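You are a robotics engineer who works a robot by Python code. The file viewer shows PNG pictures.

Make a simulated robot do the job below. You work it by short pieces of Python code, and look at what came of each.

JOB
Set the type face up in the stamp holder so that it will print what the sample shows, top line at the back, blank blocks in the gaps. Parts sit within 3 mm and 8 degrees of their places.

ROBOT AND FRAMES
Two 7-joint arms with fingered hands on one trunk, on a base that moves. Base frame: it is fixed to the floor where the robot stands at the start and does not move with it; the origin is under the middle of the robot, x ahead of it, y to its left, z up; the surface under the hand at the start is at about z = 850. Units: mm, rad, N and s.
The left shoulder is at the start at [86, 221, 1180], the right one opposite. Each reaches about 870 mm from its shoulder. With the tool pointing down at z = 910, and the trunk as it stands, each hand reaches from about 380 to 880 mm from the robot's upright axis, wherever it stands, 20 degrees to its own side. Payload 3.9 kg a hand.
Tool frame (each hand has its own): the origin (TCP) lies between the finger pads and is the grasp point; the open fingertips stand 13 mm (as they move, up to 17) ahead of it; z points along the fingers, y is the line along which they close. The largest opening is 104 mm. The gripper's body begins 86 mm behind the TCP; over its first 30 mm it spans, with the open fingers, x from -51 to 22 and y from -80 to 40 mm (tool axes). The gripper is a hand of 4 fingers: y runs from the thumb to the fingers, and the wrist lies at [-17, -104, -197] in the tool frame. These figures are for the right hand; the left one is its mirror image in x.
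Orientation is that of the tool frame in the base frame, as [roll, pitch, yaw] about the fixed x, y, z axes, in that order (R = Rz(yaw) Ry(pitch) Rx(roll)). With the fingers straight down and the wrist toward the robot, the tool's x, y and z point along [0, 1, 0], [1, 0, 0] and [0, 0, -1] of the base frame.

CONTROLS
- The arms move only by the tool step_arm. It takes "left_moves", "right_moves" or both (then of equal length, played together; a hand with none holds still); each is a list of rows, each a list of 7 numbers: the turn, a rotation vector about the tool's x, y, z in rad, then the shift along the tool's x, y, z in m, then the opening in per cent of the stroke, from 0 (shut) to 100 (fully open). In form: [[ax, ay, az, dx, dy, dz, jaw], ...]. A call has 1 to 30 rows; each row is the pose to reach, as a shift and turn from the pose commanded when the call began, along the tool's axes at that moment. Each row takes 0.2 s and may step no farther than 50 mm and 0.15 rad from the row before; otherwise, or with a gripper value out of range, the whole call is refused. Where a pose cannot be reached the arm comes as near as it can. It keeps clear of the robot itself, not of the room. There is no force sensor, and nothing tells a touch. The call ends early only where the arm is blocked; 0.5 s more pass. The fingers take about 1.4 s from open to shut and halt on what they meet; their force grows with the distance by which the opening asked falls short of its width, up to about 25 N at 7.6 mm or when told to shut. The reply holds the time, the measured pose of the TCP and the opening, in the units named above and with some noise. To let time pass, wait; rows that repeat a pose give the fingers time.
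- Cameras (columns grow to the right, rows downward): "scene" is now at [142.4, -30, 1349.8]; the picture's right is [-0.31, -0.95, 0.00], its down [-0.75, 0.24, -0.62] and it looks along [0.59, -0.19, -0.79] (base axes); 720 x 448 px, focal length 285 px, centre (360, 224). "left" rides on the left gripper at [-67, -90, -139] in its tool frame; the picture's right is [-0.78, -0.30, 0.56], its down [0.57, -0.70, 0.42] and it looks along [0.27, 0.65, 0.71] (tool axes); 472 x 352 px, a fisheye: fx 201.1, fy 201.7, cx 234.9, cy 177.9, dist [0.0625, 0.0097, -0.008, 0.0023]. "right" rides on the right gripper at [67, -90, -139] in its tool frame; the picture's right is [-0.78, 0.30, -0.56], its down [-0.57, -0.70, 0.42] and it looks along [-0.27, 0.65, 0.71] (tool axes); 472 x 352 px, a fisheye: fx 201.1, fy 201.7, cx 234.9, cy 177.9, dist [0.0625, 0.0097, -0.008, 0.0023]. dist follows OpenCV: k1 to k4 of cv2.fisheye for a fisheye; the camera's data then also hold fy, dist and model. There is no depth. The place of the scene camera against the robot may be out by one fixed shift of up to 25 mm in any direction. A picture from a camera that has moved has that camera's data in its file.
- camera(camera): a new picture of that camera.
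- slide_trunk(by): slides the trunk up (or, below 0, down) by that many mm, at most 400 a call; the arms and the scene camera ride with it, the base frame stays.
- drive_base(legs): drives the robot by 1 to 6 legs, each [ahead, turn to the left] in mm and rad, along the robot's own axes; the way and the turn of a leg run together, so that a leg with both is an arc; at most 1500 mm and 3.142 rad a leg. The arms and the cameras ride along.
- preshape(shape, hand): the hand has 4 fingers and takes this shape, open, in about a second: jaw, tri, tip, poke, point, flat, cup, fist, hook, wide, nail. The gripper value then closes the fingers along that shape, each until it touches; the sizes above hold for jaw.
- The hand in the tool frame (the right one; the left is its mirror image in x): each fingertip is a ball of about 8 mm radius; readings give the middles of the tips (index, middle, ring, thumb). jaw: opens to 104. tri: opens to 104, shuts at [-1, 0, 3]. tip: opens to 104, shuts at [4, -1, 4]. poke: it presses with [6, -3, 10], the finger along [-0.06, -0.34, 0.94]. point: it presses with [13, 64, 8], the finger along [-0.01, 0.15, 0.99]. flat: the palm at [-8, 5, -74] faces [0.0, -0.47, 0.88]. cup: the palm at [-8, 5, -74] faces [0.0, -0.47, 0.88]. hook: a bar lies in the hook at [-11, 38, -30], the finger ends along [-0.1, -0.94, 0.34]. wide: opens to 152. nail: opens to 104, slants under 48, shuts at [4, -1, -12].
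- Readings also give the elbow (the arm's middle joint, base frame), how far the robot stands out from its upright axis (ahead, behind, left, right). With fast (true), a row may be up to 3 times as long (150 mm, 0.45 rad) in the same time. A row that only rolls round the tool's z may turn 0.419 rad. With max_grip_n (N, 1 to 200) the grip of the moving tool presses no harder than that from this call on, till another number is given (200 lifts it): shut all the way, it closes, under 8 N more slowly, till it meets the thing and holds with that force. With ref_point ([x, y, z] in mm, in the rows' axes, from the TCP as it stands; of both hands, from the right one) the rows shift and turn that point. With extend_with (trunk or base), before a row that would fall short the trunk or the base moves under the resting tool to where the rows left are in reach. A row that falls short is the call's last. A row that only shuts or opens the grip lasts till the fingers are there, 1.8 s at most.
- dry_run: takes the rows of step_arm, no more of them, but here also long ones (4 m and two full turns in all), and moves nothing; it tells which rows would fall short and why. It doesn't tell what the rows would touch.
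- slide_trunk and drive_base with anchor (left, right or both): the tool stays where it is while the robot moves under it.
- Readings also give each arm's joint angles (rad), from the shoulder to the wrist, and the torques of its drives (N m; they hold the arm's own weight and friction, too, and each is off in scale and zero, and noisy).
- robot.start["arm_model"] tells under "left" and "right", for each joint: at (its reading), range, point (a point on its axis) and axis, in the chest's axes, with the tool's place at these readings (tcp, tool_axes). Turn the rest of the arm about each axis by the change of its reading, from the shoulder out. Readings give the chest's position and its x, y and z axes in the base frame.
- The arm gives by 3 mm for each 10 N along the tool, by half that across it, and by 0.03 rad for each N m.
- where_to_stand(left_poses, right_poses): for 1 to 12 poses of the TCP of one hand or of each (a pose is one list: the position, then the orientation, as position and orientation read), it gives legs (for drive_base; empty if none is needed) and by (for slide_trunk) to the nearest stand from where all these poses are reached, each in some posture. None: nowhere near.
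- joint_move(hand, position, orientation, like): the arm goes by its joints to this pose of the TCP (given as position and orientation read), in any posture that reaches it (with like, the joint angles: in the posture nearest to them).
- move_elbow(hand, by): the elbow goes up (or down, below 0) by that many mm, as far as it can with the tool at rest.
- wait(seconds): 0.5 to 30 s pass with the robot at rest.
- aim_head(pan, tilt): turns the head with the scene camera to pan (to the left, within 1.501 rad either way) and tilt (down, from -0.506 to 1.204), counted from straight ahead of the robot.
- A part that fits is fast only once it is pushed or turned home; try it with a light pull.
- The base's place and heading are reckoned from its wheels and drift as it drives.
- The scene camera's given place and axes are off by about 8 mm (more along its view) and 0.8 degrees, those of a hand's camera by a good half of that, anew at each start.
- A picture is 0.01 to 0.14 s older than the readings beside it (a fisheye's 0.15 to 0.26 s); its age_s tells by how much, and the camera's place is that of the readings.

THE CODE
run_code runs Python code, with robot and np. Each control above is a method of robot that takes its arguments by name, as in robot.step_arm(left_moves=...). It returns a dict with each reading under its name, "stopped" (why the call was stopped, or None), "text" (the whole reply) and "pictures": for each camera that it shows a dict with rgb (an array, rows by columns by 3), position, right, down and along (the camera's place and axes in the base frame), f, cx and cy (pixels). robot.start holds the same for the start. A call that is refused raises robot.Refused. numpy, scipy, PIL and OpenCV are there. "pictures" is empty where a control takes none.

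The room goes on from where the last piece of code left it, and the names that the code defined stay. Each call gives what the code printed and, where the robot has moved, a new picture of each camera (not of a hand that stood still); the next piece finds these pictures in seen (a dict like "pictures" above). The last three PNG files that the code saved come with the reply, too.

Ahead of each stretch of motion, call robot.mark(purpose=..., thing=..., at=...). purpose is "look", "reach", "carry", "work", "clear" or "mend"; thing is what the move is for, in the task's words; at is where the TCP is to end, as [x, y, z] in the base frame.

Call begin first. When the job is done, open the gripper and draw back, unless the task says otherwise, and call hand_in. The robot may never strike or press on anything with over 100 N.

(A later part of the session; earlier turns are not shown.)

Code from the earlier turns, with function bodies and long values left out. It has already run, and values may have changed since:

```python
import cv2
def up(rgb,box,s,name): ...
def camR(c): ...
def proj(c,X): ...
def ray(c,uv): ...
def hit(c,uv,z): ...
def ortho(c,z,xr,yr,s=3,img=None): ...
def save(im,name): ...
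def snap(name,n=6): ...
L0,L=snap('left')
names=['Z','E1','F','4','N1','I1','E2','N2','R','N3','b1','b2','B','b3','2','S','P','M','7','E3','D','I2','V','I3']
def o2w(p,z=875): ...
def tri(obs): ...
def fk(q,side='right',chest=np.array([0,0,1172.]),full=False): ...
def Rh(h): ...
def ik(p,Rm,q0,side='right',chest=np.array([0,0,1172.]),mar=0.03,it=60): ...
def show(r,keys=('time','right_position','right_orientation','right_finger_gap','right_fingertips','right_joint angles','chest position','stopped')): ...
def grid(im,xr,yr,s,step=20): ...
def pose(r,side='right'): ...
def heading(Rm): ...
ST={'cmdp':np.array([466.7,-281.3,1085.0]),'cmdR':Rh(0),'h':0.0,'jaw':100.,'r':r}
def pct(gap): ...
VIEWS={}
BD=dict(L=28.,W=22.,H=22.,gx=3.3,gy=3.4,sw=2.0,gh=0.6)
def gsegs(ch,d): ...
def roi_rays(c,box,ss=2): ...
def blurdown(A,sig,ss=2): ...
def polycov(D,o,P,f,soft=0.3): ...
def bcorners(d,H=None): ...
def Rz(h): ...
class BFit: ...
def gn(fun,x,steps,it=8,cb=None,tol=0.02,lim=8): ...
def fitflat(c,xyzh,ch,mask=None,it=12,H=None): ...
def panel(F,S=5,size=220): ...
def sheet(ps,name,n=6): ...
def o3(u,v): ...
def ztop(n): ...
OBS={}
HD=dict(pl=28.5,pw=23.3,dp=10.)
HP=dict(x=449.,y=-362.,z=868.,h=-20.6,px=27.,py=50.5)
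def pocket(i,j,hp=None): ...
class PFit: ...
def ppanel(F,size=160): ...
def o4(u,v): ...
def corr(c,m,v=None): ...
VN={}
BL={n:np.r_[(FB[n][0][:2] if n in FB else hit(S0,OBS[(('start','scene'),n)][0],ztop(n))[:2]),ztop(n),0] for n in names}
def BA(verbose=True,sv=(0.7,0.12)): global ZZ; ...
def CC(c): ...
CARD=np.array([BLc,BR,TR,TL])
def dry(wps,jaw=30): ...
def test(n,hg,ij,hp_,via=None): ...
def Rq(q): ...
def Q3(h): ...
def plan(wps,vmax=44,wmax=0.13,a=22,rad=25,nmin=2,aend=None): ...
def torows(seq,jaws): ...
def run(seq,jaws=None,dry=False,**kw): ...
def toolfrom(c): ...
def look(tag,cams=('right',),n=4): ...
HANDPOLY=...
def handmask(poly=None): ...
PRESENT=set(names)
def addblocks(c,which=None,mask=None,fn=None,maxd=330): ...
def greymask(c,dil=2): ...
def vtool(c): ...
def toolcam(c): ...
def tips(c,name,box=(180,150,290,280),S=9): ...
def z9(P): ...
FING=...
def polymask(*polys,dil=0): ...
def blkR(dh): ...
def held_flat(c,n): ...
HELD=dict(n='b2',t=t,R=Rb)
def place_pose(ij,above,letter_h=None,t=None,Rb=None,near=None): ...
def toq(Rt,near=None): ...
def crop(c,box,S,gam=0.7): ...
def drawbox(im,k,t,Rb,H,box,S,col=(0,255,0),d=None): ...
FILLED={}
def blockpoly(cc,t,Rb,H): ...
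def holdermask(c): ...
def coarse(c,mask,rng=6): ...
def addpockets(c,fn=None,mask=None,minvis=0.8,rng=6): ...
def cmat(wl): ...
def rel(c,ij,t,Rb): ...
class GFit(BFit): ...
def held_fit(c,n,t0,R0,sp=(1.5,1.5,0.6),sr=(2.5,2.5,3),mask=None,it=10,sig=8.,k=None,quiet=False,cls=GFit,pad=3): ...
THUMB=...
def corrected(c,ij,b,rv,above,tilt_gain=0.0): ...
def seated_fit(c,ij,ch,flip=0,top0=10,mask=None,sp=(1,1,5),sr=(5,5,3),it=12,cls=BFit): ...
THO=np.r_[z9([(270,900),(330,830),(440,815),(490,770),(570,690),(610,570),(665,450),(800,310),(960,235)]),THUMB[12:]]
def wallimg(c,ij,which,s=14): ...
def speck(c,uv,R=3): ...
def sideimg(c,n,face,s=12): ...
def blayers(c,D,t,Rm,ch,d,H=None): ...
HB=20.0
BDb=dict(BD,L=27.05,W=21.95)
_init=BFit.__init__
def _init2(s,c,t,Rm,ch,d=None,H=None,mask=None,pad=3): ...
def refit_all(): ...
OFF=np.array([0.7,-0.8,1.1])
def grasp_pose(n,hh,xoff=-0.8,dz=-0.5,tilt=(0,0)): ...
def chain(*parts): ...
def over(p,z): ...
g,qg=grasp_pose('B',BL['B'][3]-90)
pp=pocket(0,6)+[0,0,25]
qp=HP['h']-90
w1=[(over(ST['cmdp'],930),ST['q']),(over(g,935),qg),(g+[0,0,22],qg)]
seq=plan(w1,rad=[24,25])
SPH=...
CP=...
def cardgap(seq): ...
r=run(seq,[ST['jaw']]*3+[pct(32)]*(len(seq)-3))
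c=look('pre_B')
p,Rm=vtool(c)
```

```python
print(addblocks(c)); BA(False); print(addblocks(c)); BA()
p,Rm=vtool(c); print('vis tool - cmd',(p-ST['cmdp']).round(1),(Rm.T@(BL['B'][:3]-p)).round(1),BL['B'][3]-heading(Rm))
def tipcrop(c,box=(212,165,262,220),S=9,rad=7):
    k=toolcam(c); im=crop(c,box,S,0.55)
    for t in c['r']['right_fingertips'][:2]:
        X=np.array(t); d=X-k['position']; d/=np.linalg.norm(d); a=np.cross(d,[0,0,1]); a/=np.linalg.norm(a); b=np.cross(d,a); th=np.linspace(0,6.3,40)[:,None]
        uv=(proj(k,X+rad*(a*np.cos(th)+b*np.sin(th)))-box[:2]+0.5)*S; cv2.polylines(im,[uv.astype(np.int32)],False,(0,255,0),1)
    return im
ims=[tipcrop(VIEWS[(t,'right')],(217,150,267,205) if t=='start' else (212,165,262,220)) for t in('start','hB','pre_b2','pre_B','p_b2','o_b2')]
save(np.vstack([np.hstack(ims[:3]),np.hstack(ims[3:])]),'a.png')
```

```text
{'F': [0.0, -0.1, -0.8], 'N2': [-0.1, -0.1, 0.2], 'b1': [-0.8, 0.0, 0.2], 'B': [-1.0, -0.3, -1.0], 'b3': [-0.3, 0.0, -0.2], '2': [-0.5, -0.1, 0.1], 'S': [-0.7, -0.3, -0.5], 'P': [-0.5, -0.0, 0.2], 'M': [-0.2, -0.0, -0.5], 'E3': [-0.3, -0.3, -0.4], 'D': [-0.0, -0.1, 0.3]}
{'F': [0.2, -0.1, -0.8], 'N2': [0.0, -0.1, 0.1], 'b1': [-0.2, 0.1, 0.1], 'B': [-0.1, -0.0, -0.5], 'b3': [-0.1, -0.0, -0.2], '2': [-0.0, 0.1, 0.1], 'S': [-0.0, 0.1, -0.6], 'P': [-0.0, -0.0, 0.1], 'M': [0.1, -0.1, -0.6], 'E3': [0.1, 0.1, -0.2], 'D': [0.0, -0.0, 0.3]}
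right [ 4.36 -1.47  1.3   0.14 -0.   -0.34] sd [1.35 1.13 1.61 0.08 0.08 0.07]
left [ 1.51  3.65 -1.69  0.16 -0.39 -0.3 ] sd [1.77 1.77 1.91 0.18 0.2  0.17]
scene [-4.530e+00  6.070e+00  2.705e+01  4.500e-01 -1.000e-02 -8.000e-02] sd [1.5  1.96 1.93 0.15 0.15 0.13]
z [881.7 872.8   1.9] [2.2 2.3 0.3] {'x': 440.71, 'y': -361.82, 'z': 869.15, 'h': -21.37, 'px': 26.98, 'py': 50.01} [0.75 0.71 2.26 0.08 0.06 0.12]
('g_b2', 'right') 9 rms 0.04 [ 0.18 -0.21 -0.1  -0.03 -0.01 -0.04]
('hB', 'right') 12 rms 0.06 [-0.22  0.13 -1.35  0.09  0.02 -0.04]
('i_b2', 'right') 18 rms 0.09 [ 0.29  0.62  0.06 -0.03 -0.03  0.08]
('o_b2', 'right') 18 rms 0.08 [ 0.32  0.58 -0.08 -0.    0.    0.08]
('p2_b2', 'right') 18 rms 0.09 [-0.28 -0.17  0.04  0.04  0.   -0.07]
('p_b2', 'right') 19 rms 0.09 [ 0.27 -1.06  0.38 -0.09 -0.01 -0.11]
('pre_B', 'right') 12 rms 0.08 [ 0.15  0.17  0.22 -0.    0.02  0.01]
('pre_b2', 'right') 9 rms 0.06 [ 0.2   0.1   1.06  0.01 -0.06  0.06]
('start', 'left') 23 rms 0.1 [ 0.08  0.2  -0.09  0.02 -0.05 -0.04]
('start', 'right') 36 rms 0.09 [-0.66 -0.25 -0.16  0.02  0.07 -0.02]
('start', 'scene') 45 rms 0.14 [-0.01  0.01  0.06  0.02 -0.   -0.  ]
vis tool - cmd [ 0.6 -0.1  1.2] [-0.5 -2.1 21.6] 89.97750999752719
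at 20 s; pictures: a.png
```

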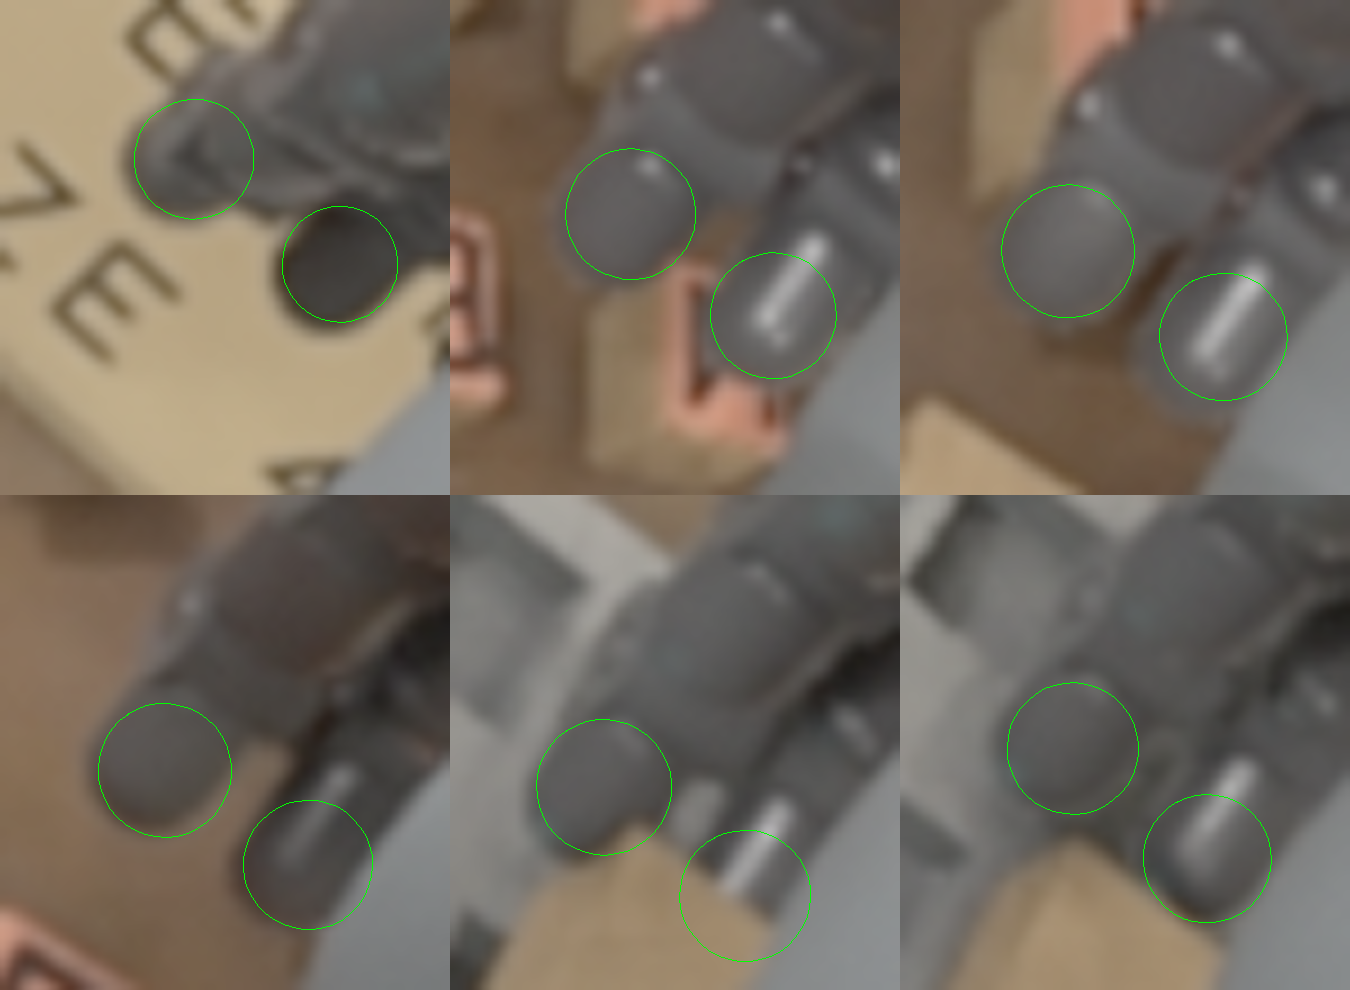

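```python
def do_grasp(n,hh,off,xoff=-0.8,yoff=-0.3,dz=1.2,tilt=(0,0),force=10):
    q=np.array([hh,tilt[0],tilt[1]],float); g=BL[n][:3]+[0,0,dz]-Rq(q)@[xoff,yoff,0]-off
    s=plan([(g+[0,0,12],q),(g,q)],a=14,nmin=3,rad=3)
    r=run(s+[s[-1]],[ST['jaw']]*len(s)+[0],max_grip_n=force); return after_grasp(n)
def after_grasp(n):
    PRESENT.discard(n); c=look('g_'+n); print(' tips',ST['r']['right_fingertips'])
    o=addblocks(c); BA(False)
    if len(o)>=2 and max(abs(v[0])+abs(v[1]) for v in o.values())>1.5: o=addblocks(c); BA(False)
    print(' marks',len(o),'vis-cmd',(vtool(c)[0]-ST['cmdp']).round(1))
    t,Rb,F=held_flat(c,n); HELD.clear(); HELD.update(n=n,t=t,R=Rb,flip=0,F=F)
    box=(195,180,265,255); save(np.hstack([crop(c,box,8),drawbox(crop(c,box,8),toolcam(c),t,Rb,HB if n[0]=='b' else BD['H'],box,8),cv2.resize(panel(F,size=300),(300,600))]),'a.png'); return c
c=do_grasp('B',BL['B'][3]-90,p-ST['cmdp'])
```

```text
t 21.6 rows 4 p [607.2  52.4 882.5] err [ 0.2 -0.4  0.8] rot [-0.04  0.18  0.01] gap 19.5 chest [0.1, -0.1, 1173.6] q [ 0.99  0.57 -1.04  1.64  0.95 -1.01  0.31]
 cam-derived tool - cmd [ 0.4 -0.7  1.6] [-0.01  0.22 -0.01]
 tips [[8.6, 17.8, 4.1], [-11.3, 15.5, 4.1], [-29.5, -6.8, -54.8], [0.0, -17.4, 2.9]]
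 marks 10 vis-cmd [ 0.7 -0.4  1.5]
B moved [-0.6 -0.8  0.  -1.8] in tool [-0.87 -1.25  1.29] dh 88.3 e 13.8
at 22 s; pictures: scene, right, a.png
```

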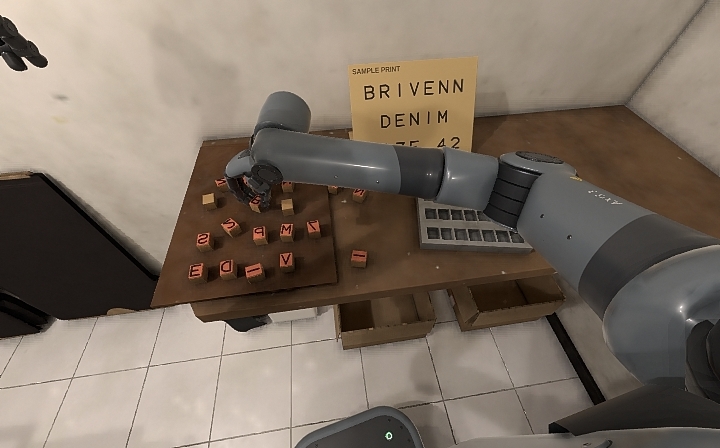

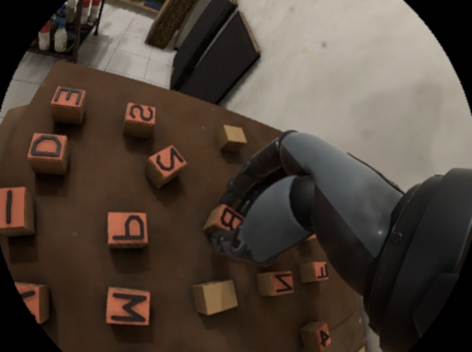

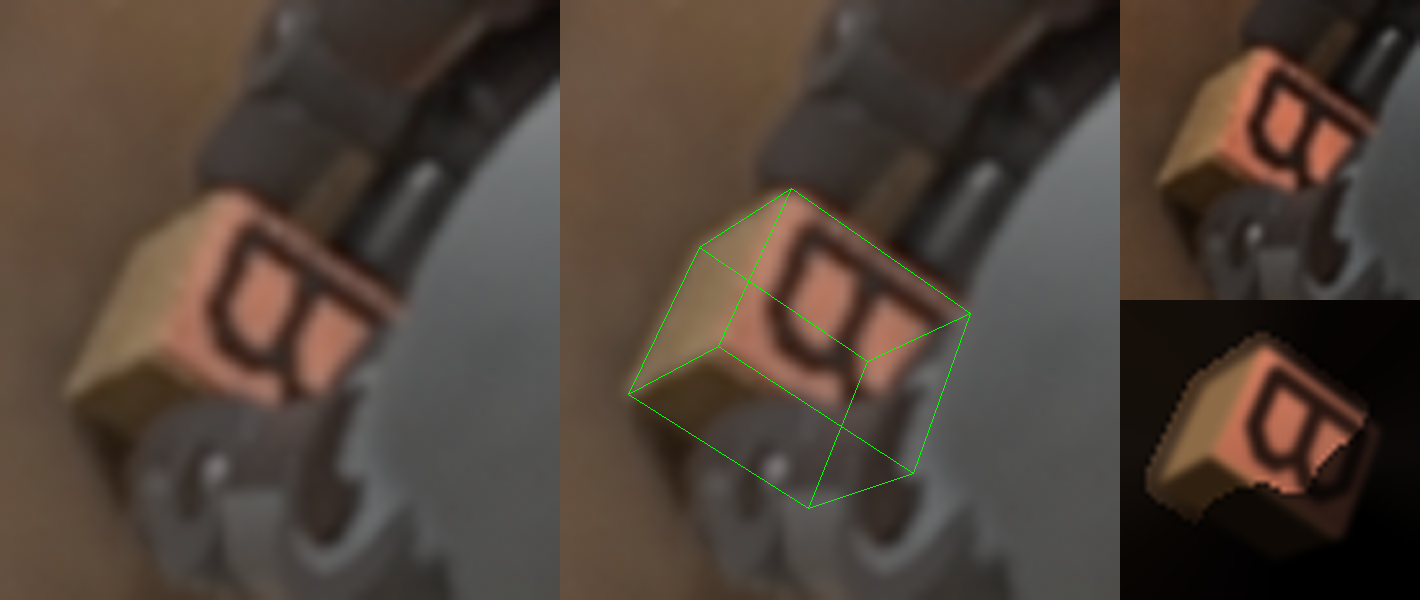

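```python
OFF=np.array([0.5,-0.6,1.2])
def carry_plan(ij,near,above=5,zt=932,mid=None,flat=True):
    p,q=place_pose(ij,above,near=near); p=p-OFF
    if flat: q[1:]=0
    w=[(over(ST['cmdp'],max(zt,ST['cmdp'][2]+52)),ST['q'])]+(mid or [])+[(over(p,zt),q),(p,q)]
    seq=plan(w,rad=[26]+[60]*len(mid or [])+[24]); print(p.round(1),q.round(1),len(seq),'card',cardgap(seq),run(seq,dry=True)[:300] if len(seq)<=30 else 'long'); return seq
def holder_look(tag,ij,show_=True):
    c=look(tag); Fs=addpockets(c,rng=4); BA(False); print(' vis-cmd',(vtool(c)[0]-ST['cmdp']).round(2),'VN',VN[(tag,'right')].round(2))
    n=HELD['n']; H=HB if n[0]=='b' else BD['H']
    ta,Ra,Fa=held_fit(c,n,HELD['t'],HELD['R']); A=rel(c,ij,ta,Ra); print('  free  ',*[v.round(2) for v in A])
    tb,Rb,Fb=held_fit(c,n,HELD['t'],HELD['R'],sr=(.01,.01,3)); Bq=rel(c,ij,tb,Rb); print('  notilt',*[v.round(2) for v in Bq])
    print('  as gripped',*[v.round(2) for v in rel(c,ij,HELD['t'],HELD['R'])])
    HELD.update(t2=ta,R2=Ra,b=0.65*A[0]+0.35*Bq[0],rv=0.65*A[1]+0.35*Bq[1],c=c)
    box=(190,180,265,255); im=crop(c,box,8); im2=drawbox(im.copy(),toolcam(c),ta,Ra,H,box,8); drawbox(im2,CC(c),pocket(*ij),Rz(HP['h']),0.01,box,8,(0,200,255),dict(L=HD['pl'],W=HD['pw']))
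    save(np.hstack([im,im2,cv2.resize(panel(Fa,size=300),(300,600))]),'a.png'); return c
seq=carry_plan((0,6),-110)
robot.mark(purpose='carry',thing='type block B',at=(seq[-1][0]-[0,0,12]).round().tolist())
```

```text
[ 457.9 -456.6  896.3] [-109.6    0.     0. ] 26 card 111 every row is in reach
at 22 s; pictures: scene
```

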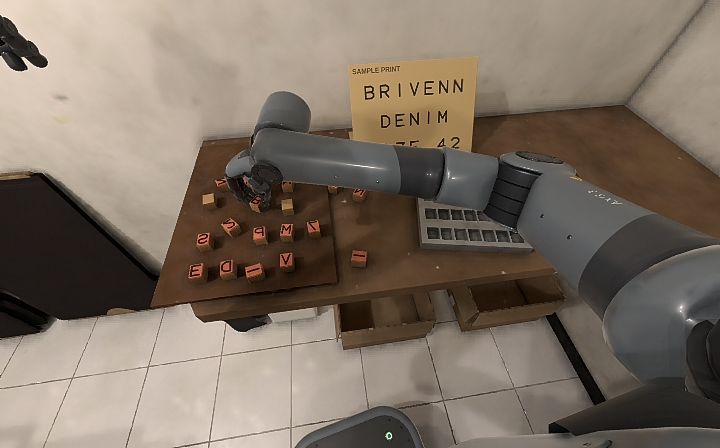

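```python
def holdermask(c):
    cc=CC(c); polys=[THUMB,FING,HANDPOLY,z9([(220,740),(440,440),(640,560),(420,850)])]+[blockpoly(cc,pocket(*ij)+[0,0,16],Rz(HP['h']),16) for ij in FILLED]
    return ~polymask(*polys,dil=2)&(c['rgb'].sum(-1)>12)
r=run(seq); print(r['right_fingertips'],r['right_elbow']); c=holder_look('p_B',(0,6))
x,F=seated_fit(c,(1,6),'b',top0=13,mask=~handmask()); print('blank',x.round(2),F.rms.round(1))
x,F=seated_fit(c,(1,6),'b',top0=13,mask=~handmask(),sp=(.3,.3,5),sr=(.01,.01,3)); print('blank',x.round(2),F.rms.round(1))
box=(100,120,330,340); im=crop(c,box,5); drawbox(im,CC(c),*F.pose,F.H,box,5); save(im,'b.png')
```

```text
t 27.3 rows 26 p [ 457.8 -456.4  897.3] err [-0.1  0.2  1. ] rot [ 0.14  0.13 -0.3 ] gap 0.0 chest [0.0, -0.2, 1173.2] q [ 0.53  1.48 -0.79  2.05  1.08 -1.9   2.59]
[[6.3, 6.3, 3.9], [-10.2, 3.2, 2.1], [-30.1, -5.2, -64.6], [0.6, -4.1, 2.3]] [163.1, -503.0, 1158.0]
 cam-derived tool - cmd [ 0.4 -0.6  1.7] [ 0.01  0.19 -0.38]
 coarse [-1.   0.5  0. ] pockets 6
 vis-cmd [ 0.62 -0.83  1.35] VN [-0.31 -0.08  0.23 -0.01  0.01 -0.03]
 held change [ 2.53  1.71  0.52  4.11 -0.56 -0.12] bottom [2.31 0.14 0.46] e 4.7
  free   [ 2.67 -0.6   4.46] [ 3.91  0.95 -0.28]
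 held change [ 2.35  1.05  0.53  0.   -0.   -1.21] bottom [2.35 1.06 0.53] e 4.8
  notilt [ 2.73 -1.52  4.4 ] [-0.18  0.27  0.81]
  as gripped [ 0.36 -0.52  4.93] [-0.18  0.27 -0.39]
numpy/_core/fromnumeric.py:3860: RuntimeWarning: Mean of empty slice.
  return _methods._mean(a, axis=axis, dtype=dtype,
numpy/_core/_methods.py:144: RuntimeWarning: invalid value encountered in scalar divide
  ret = ret.dtype.type(ret / rcount)
blank [ 0.  0. 13.  0.  0.  0.] nan
blank [ 0.  0. 13.  0.  0.  0.] nan
at 28 s; pictures: scene, right, a.png, b.png
```

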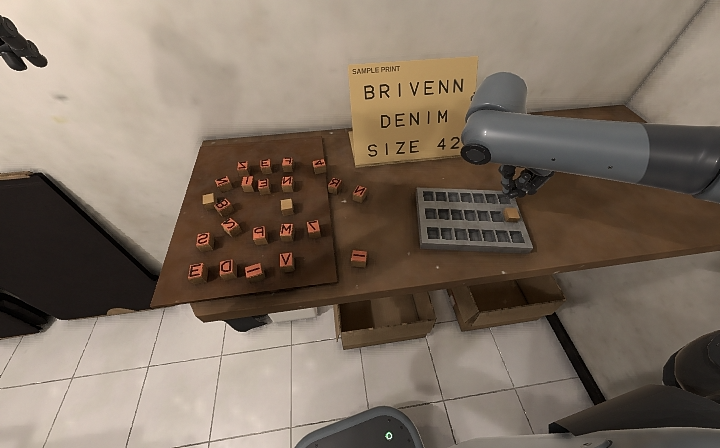

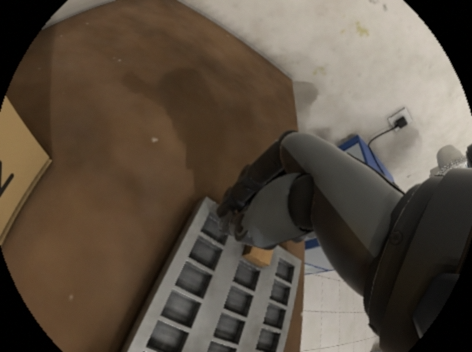

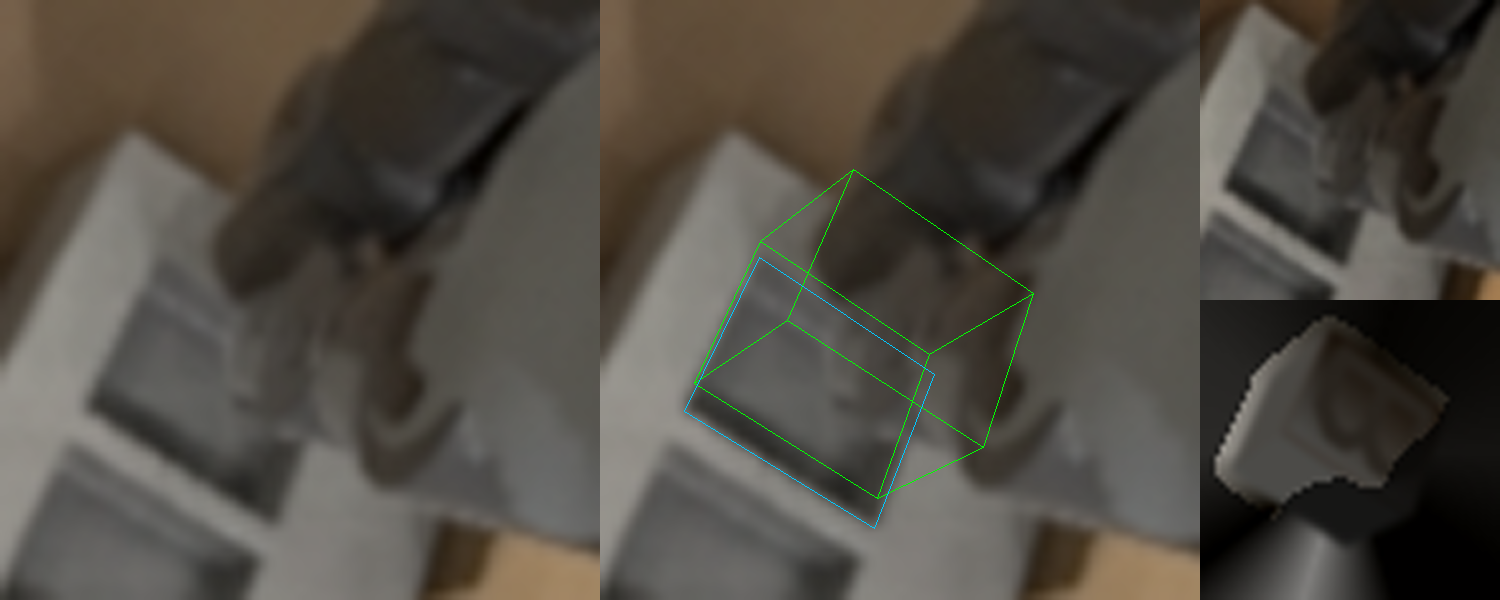

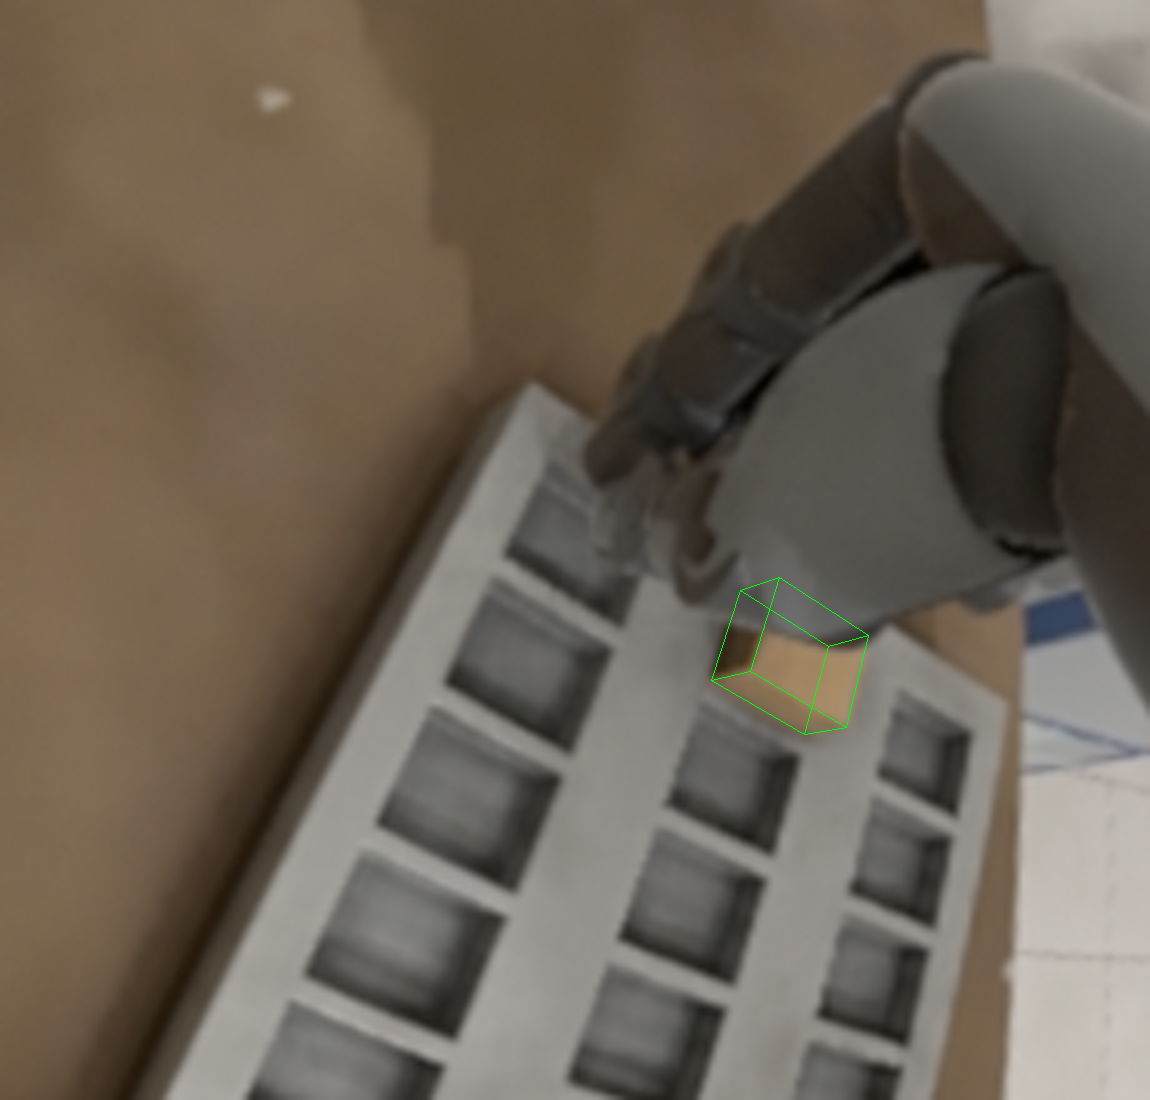

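```python
Sp=look('lostB',('scene',)); Lp=look('lostB',('left',))
up(np.clip(Sp['rgb']*1.3,0,255).astype(np.uint8),(180,145,330,290),8,'a.png')
xr,yr=(420,760),(-80,220)
save(np.hstack([grid(ortho(CC(L0),881.7,xr,yr,2.4)*1.3,xr,yr,2.4),grid(ortho(CC(Lp),881.7,xr,yr,2.4)*1.3,xr,yr,2.4)]),'b.png')
box=(490,195,535,235); im=crop(Sp,box,20); 
for ch,top in(('b',12.5),):
    x,F=seated_fit(Sp,(1,6),'b',top0=13,sp=(.3,.3,5),sr=(.01,.01,3)); print('blank from scene',x.round(2),F.rms.round(1)); drawbox(im,CC(Sp),*F.pose,F.H,box,20)
m=np.ones((352,472),bool); m[:247]=False; m[:250,255:275]=False
x,F=seated_fit(c,(1,6),'b',top0=13,mask=m,sp=(.3,.3,5),sr=(.01,.01,3)); print('blank from hand',x.round(2),F.rms.round(1))
box=(235,230,285,280); save(np.hstack([im,drawbox(crop(c,box,16),CC(c),*F.pose,F.H,box,16)]),'c.png')
```

```text
blank from scene [-0.24 -0.15 13.35 -0.    0.    0.07] 13.7
blank from hand [ 0.56  0.08 13.51 -0.   -0.   -0.55] 7.2
at 30 s; pictures: a.png, b.png, c.png
```

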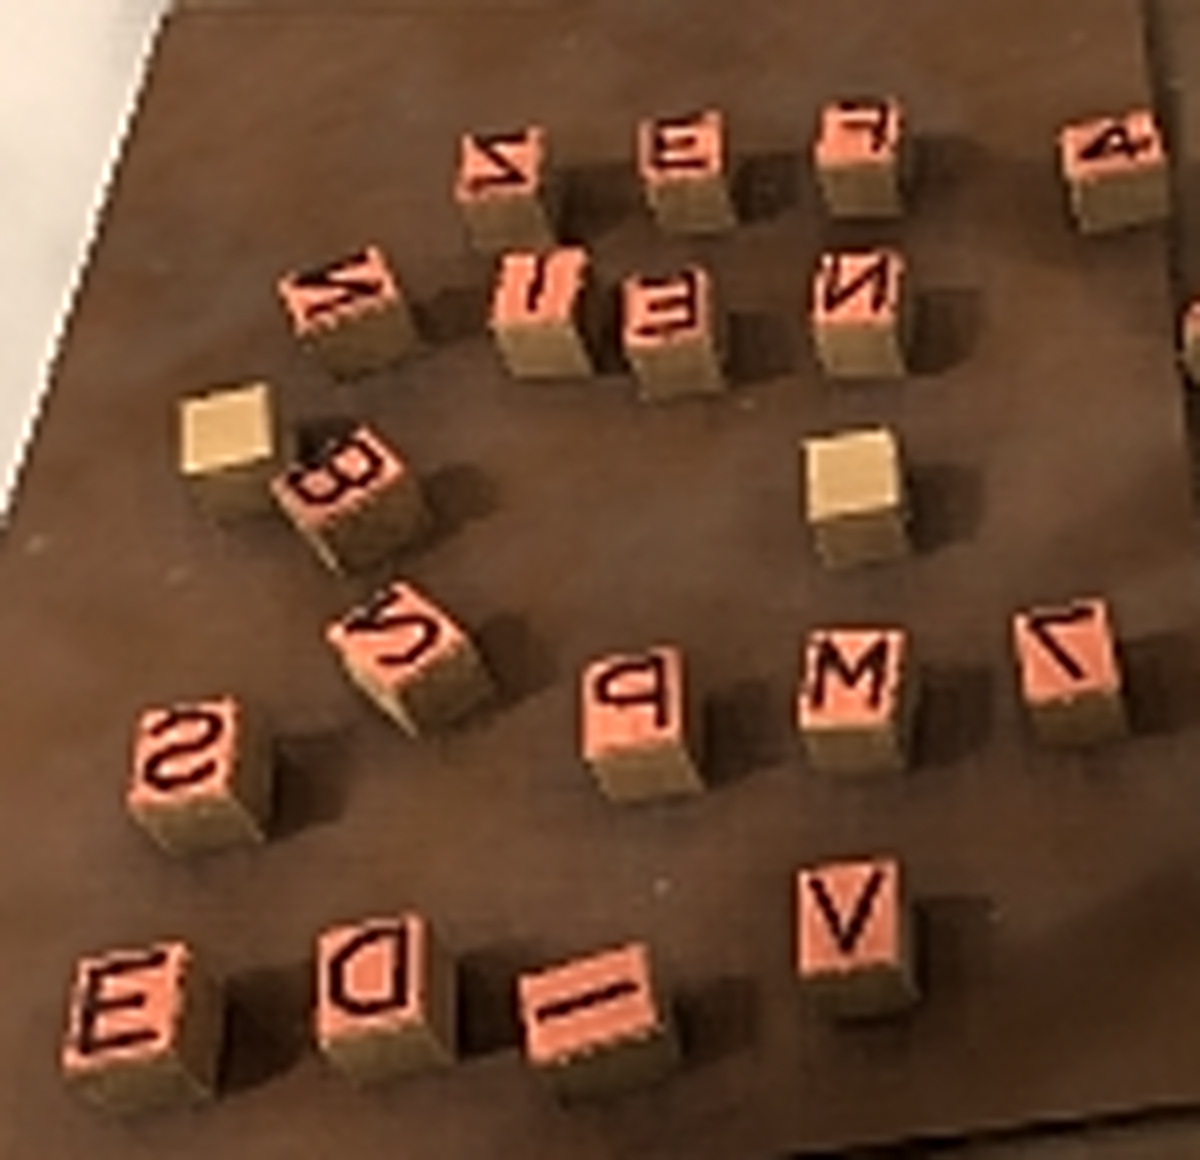

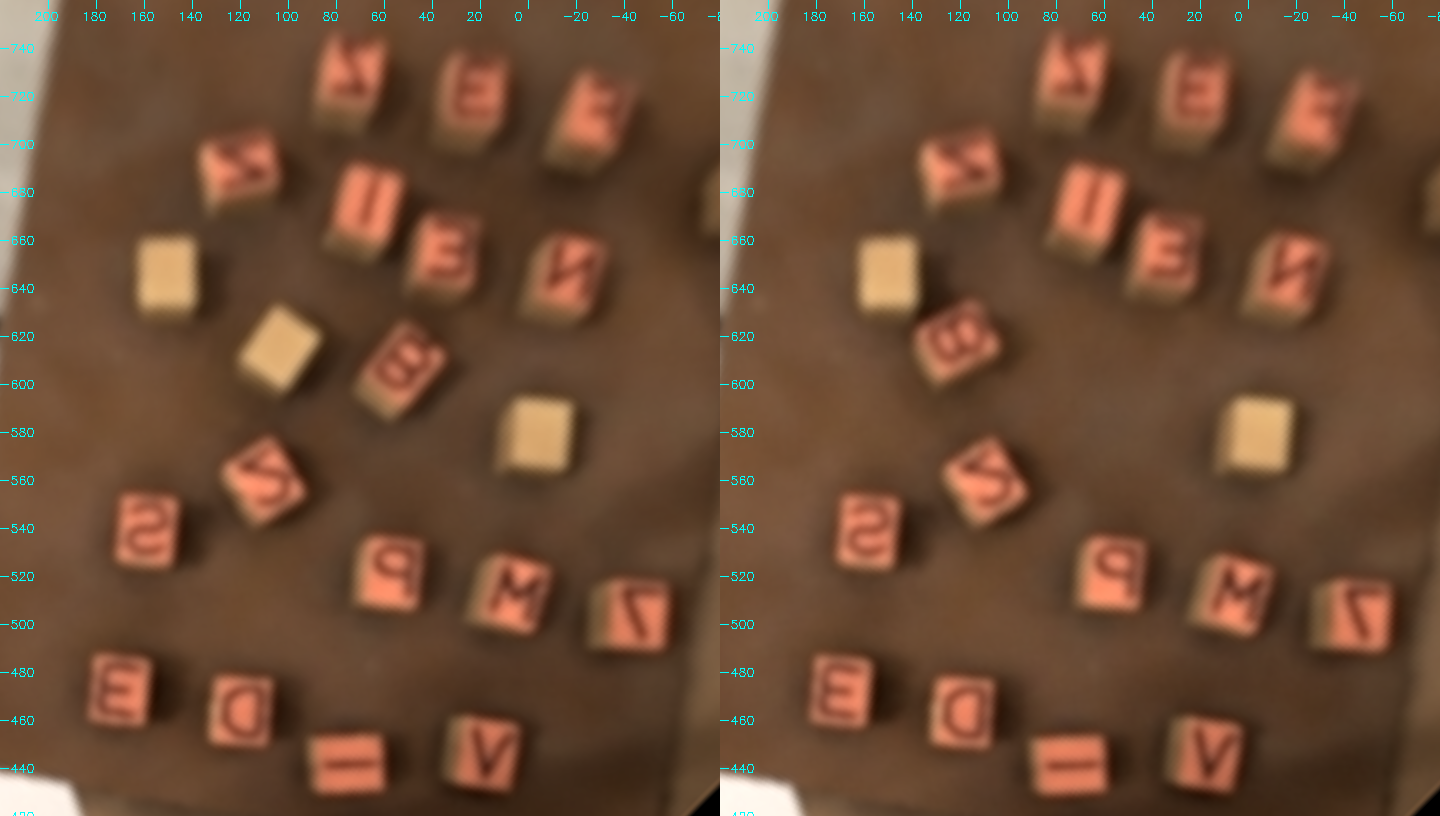

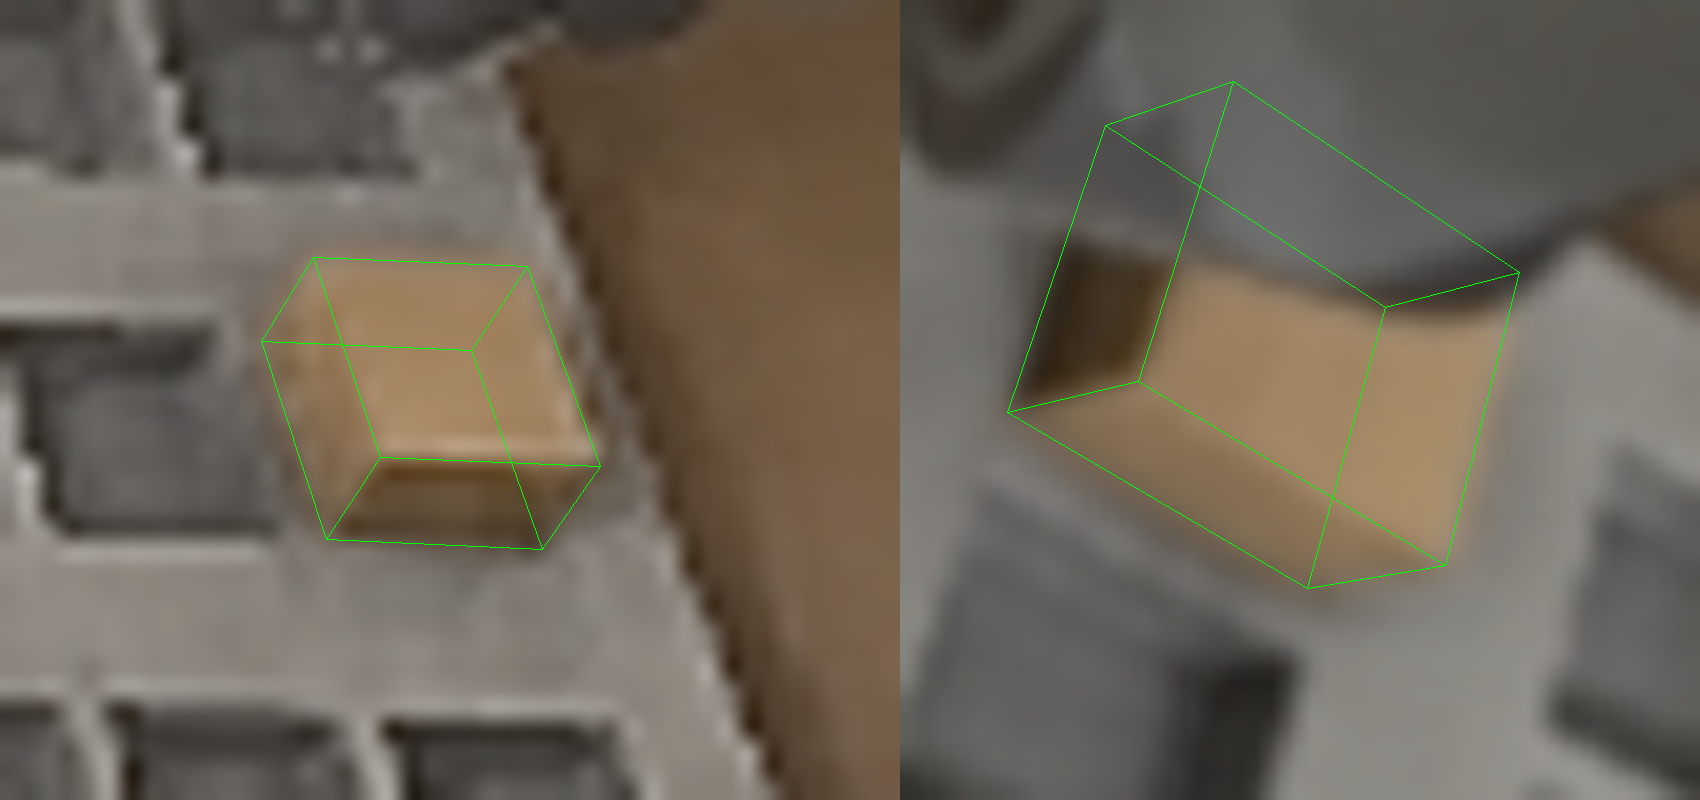

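```python
for cq in(Lp,Sp):
    PRES=[n for n in names if n in PRESENT]
    for n in PRES:
        if cq is Lp and ((('start','left'),n) not in OBS): continue
        x,e,F=fitflat(CC(cq),BL[n],n[0],it=6,H=HB if n[0]=='b' else None); OBS[((cq['tag'],cq['cam']),n)]=(proj(CC(cq),x[:3]),x[3])
BA()
ps=[]
for cq in(Lp,Sp):
    for h in(122,-58):
        x,e,F=fitflat(CC(cq),[618,121,BL['B'][2],h],'B'); print(cq['cam'],x.round(1),round(e,1)); ps.append(panel(F,size=300))
sheet(ps,'a.png',4)
```

```text
right [ 4.52 -1.72  1.26  0.13 -0.03 -0.34] sd [1.26 1.   1.56 0.07 0.07 0.06]
left [ 1.26  3.52 -1.2   0.15 -0.43 -0.31] sd [1.6  1.56 1.79 0.15 0.17 0.14]
scene [-4.35  5.65 27.17  0.46  0.   -0.07] sd [1.23 1.72 1.82 0.12 0.12 0.1 ]
z [882.1 873.3   1.9] [2.2 2.2 0.2] {'x': 440.83, 'y': -361.82, 'z': 869.63, 'h': -21.37, 'px': 26.96, 'py': 49.98} [0.44 0.42 2.21 0.08 0.05 0.11]
('g_B', 'right') 10 rms 0.09 [-0.11 -0.34  0.49  0.01 -0.09 -0.02]
('g_b2', 'right') 9 rms 0.05 [ 0.26 -0.12 -0.09 -0.03 -0.01 -0.03]
('hB', 'right') 12 rms 0.07 [-0.19  0.19 -1.39  0.09  0.01 -0.03]
('i_b2', 'right') 18 rms 0.09 [ 0.3   0.57 -0.06 -0.03 -0.02  0.08]
('lostB', 'left') 21 rms 0.11 [ 0.04  0.06  0.31 -0.01  0.02 -0.04]
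('lostB', 'scene') 22 rms 0.08 [-0.02 -0.    0.12  0.01  0.01  0.01]
('o_b2', 'right') 18 rms 0.08 [ 0.34  0.53 -0.19 -0.    0.01  0.08]
('p2_b2', 'right') 18 rms 0.09 [-0.27 -0.21 -0.07  0.04  0.01 -0.07]
('p_B', 'right') 6 rms 0.08 [-0.32 -0.08  0.22 -0.01  0.01 -0.03]
('p_b2', 'right') 19 rms 0.09 [ 0.27 -1.09  0.26 -0.09  0.   -0.11]
('pre_B', 'right') 12 rms 0.08 [0.31 0.43 0.03 0.   0.05 0.02]
('pre_b2', 'right') 9 rms 0.06 [ 0.26  0.18  1.07  0.01 -0.06  0.07]
('start', 'left') 23 rms 0.09 [ 0.03  0.13 -0.37  0.02 -0.07 -0.  ]
('start', 'right') 36 rms 0.09 [-0.62 -0.16 -0.21  0.02  0.08 -0.02]
('start', 'scene') 45 rms 0.14 [ 0.01  0.01 -0.06  0.01 -0.01 -0.01]
left [618.8 121.6 882.1 117.7] 5.8
left [619.7 121.9 882.1 -62.3] 7.5
scene [619.2 121.9 882.1 117.6] 19.8
scene [619.8 122.1 882.1 -64.6] 20.1
at 30 s; pictures: a.png
```

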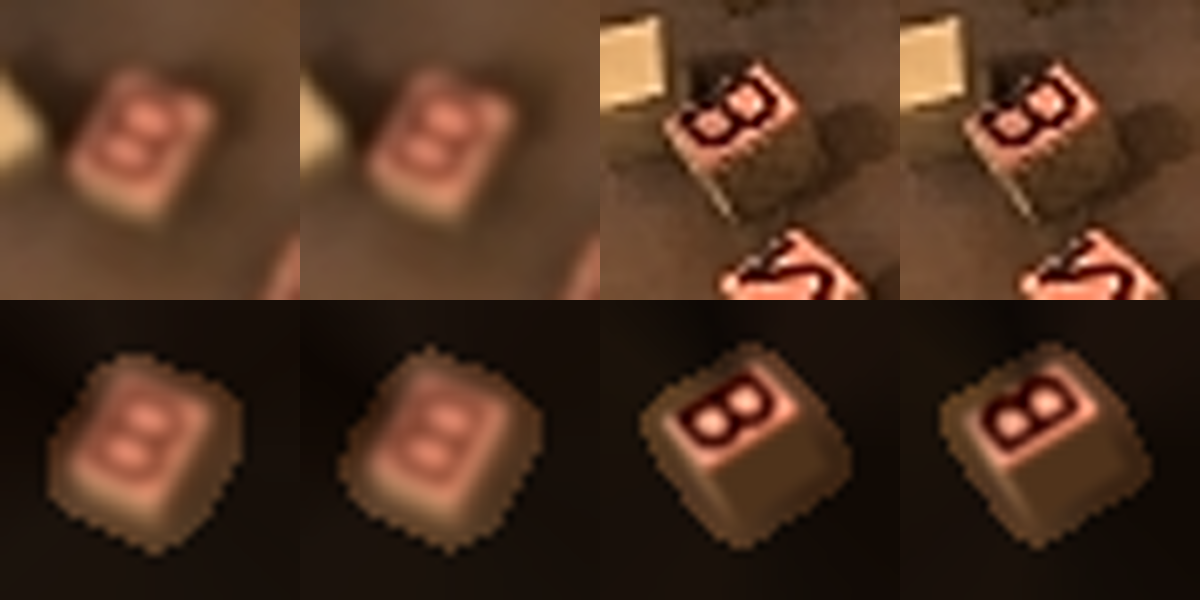

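```python
for k in [k for k in OBS if k[1]=='B']: OBS[(k[0],'B0')]=OBS.pop(k)
names.append('B0'); BL['B0']=BL['B'].copy(); BL['B']=np.array([619,121.7,BL['B'][2],117.7])
OBS[(('lostB','left'),'B')]=(proj(CC(Lp),np.array([618.8,121.6,882.1])),117.7); OBS[(('lostB','scene'),'B')]=(proj(CC(Sp),np.array([619.2,121.9,882.1])),117.6); PRESENT.add('B')
def woodtop(n): return BL[n][:3]-[0,0,0 if n[0]=='b' else 2.0]
OFFP=np.array([0.5,-0.5,1.2])
def grasp_pose(n,hh,xoff=-0.8,yoff=-1.0,deep=1.5,tilt=(0,0),off=None):
    q=np.array([hh,tilt[0],tilt[1]],float); return woodtop(n)-[0,0,deep]-Rq(q)@[xoff,yoff,0]-(OFFP if off is None else off),q
def pick_plan(n,hh,zt=932,mid=None,**kw):
    g,q=grasp_pose(n,hh,**kw); w=[(over(ST['cmdp'],max(zt-6,ST['cmdp'][2]+30)),ST['q'])]+(mid or [])+[(over(g,zt+2),q),(g,q)]
    seq=plan(w,rad=[22]+[60]*len(mid or [])+[22],aend=11); print(g.round(1),q.round(1),len(seq),'card',cardgap(seq),run(seq,dry=True)[:300] if len(seq)<=30 else 'long'); return seq
def pick(n,seq,gap,thing,purpose='reach',force=10):
    robot.mark(purpose=purpose,thing=thing,at=seq[-1][0].round().tolist())
    j=[ST['jaw']]*3+[pct(gap)]*(len(seq)-3)
    r=run(seq+[seq[-1]],j+[0],max_grip_n=force); return after_grasp(n)
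seq=pick_plan('b1',BL['b1'][3]); print([ (s[0].round(0).tolist(),round(s[1][0])) for s in seq[-6:]])
```

```text
[647.8 151.5 877.5] [1.1 0.  0. ] 20 card 113 every row is in reach
[([624.0, 77.0, 933.0], -12), ([637.0, 117.0, 934.0], -5), ([647.0, 149.0, 925.0], 1), ([648.0, 152.0, 899.0], 1), ([648.0, 152.0, 883.0], 1), ([648.0, 152.0, 877.0], 1)]
at 32 s; pictures: scene
```

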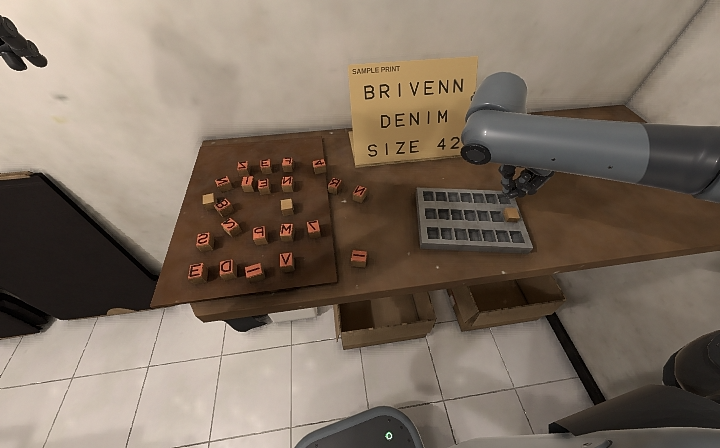

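```python
def pick_plan(n,hh,zt=932,mid=None,**kw):
    g,q=grasp_pose(n,hh,**kw); w=[(over(ST['cmdp'],max(zt-6,ST['cmdp'][2]+30)),ST['q'])]+(mid or [])+[(over(g,zt+2),q),(g+[0,0,22],q)]
    seq=plan(w,rad=[22]+[60]*len(mid or [])+[24],aend=15)+[(g+[0,0,z],q) for z in(12,4,0)]
    print(g.round(1),q.round(1),len(seq),'card',cardgap(seq),run(seq,dry=True)[:300] if len(seq)<=30 else 'long'); return seq
seq=pick_plan('b1',BL['b1'][3],xoff=-1.2); print([ (s[0].round(0).tolist(),round(s[1][0])) for s in seq[-8:]])
c=pick('b1',seq,35,'blank block')
x,e,F=fitflat(CC(c),BL['B'],'B',mask=~greymask(c)); print('B',(x-BL['B']).round(1),e); save(crop(c,(170,160,310,300),8),'b.png')
```

```text
[647.8 151.9 877.5] [1.1 0.  0. ] 22 card 113 every row is in reach
[([624.0, 76.0, 933.0], -13), ([636.0, 116.0, 934.0], -6), ([647.0, 148.0, 928.0], 0), ([648.0, 152.0, 907.0], 1), ([648.0, 152.0, 899.0], 1), ([648.0, 152.0, 889.0], 1), ([648.0, 152.0, 881.0], 1), ([648.0, 152.0, 877.0], 1)]
t 40.5 rows 23 p [646.8 152.2 877.8] err [-1.   0.3  0.3] rot [-0.11 -0.04 -0.09] gap 24.4 chest [1.3, 0.6, 1172.3] q [ 1.44  0.18 -1.53  1.17  0.84 -1.16  1.5 ]
 cam-derived tool - cmd [ 0.7 -0.3  2.3] [-0.12 -0.05 -0.19]
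 tips [[9.7, 19.5, 4.0], [-9.8, 18.6, 2.9], [-29.6, -7.3, -59.2], [-0.2, -18.5, 2.2]]
 marks 2 vis-cmd [1.  0.2 1.9]
b1 moved [ 2.8  0.3  0.  -1.5] in tool [-1.76  1.29 -0.95] dh -1.3 e 9.6
B [-0.3  0.2  0.   0.8] 13.622748684024055
at 40 s; pictures: scene, right, a.png, b.png
```

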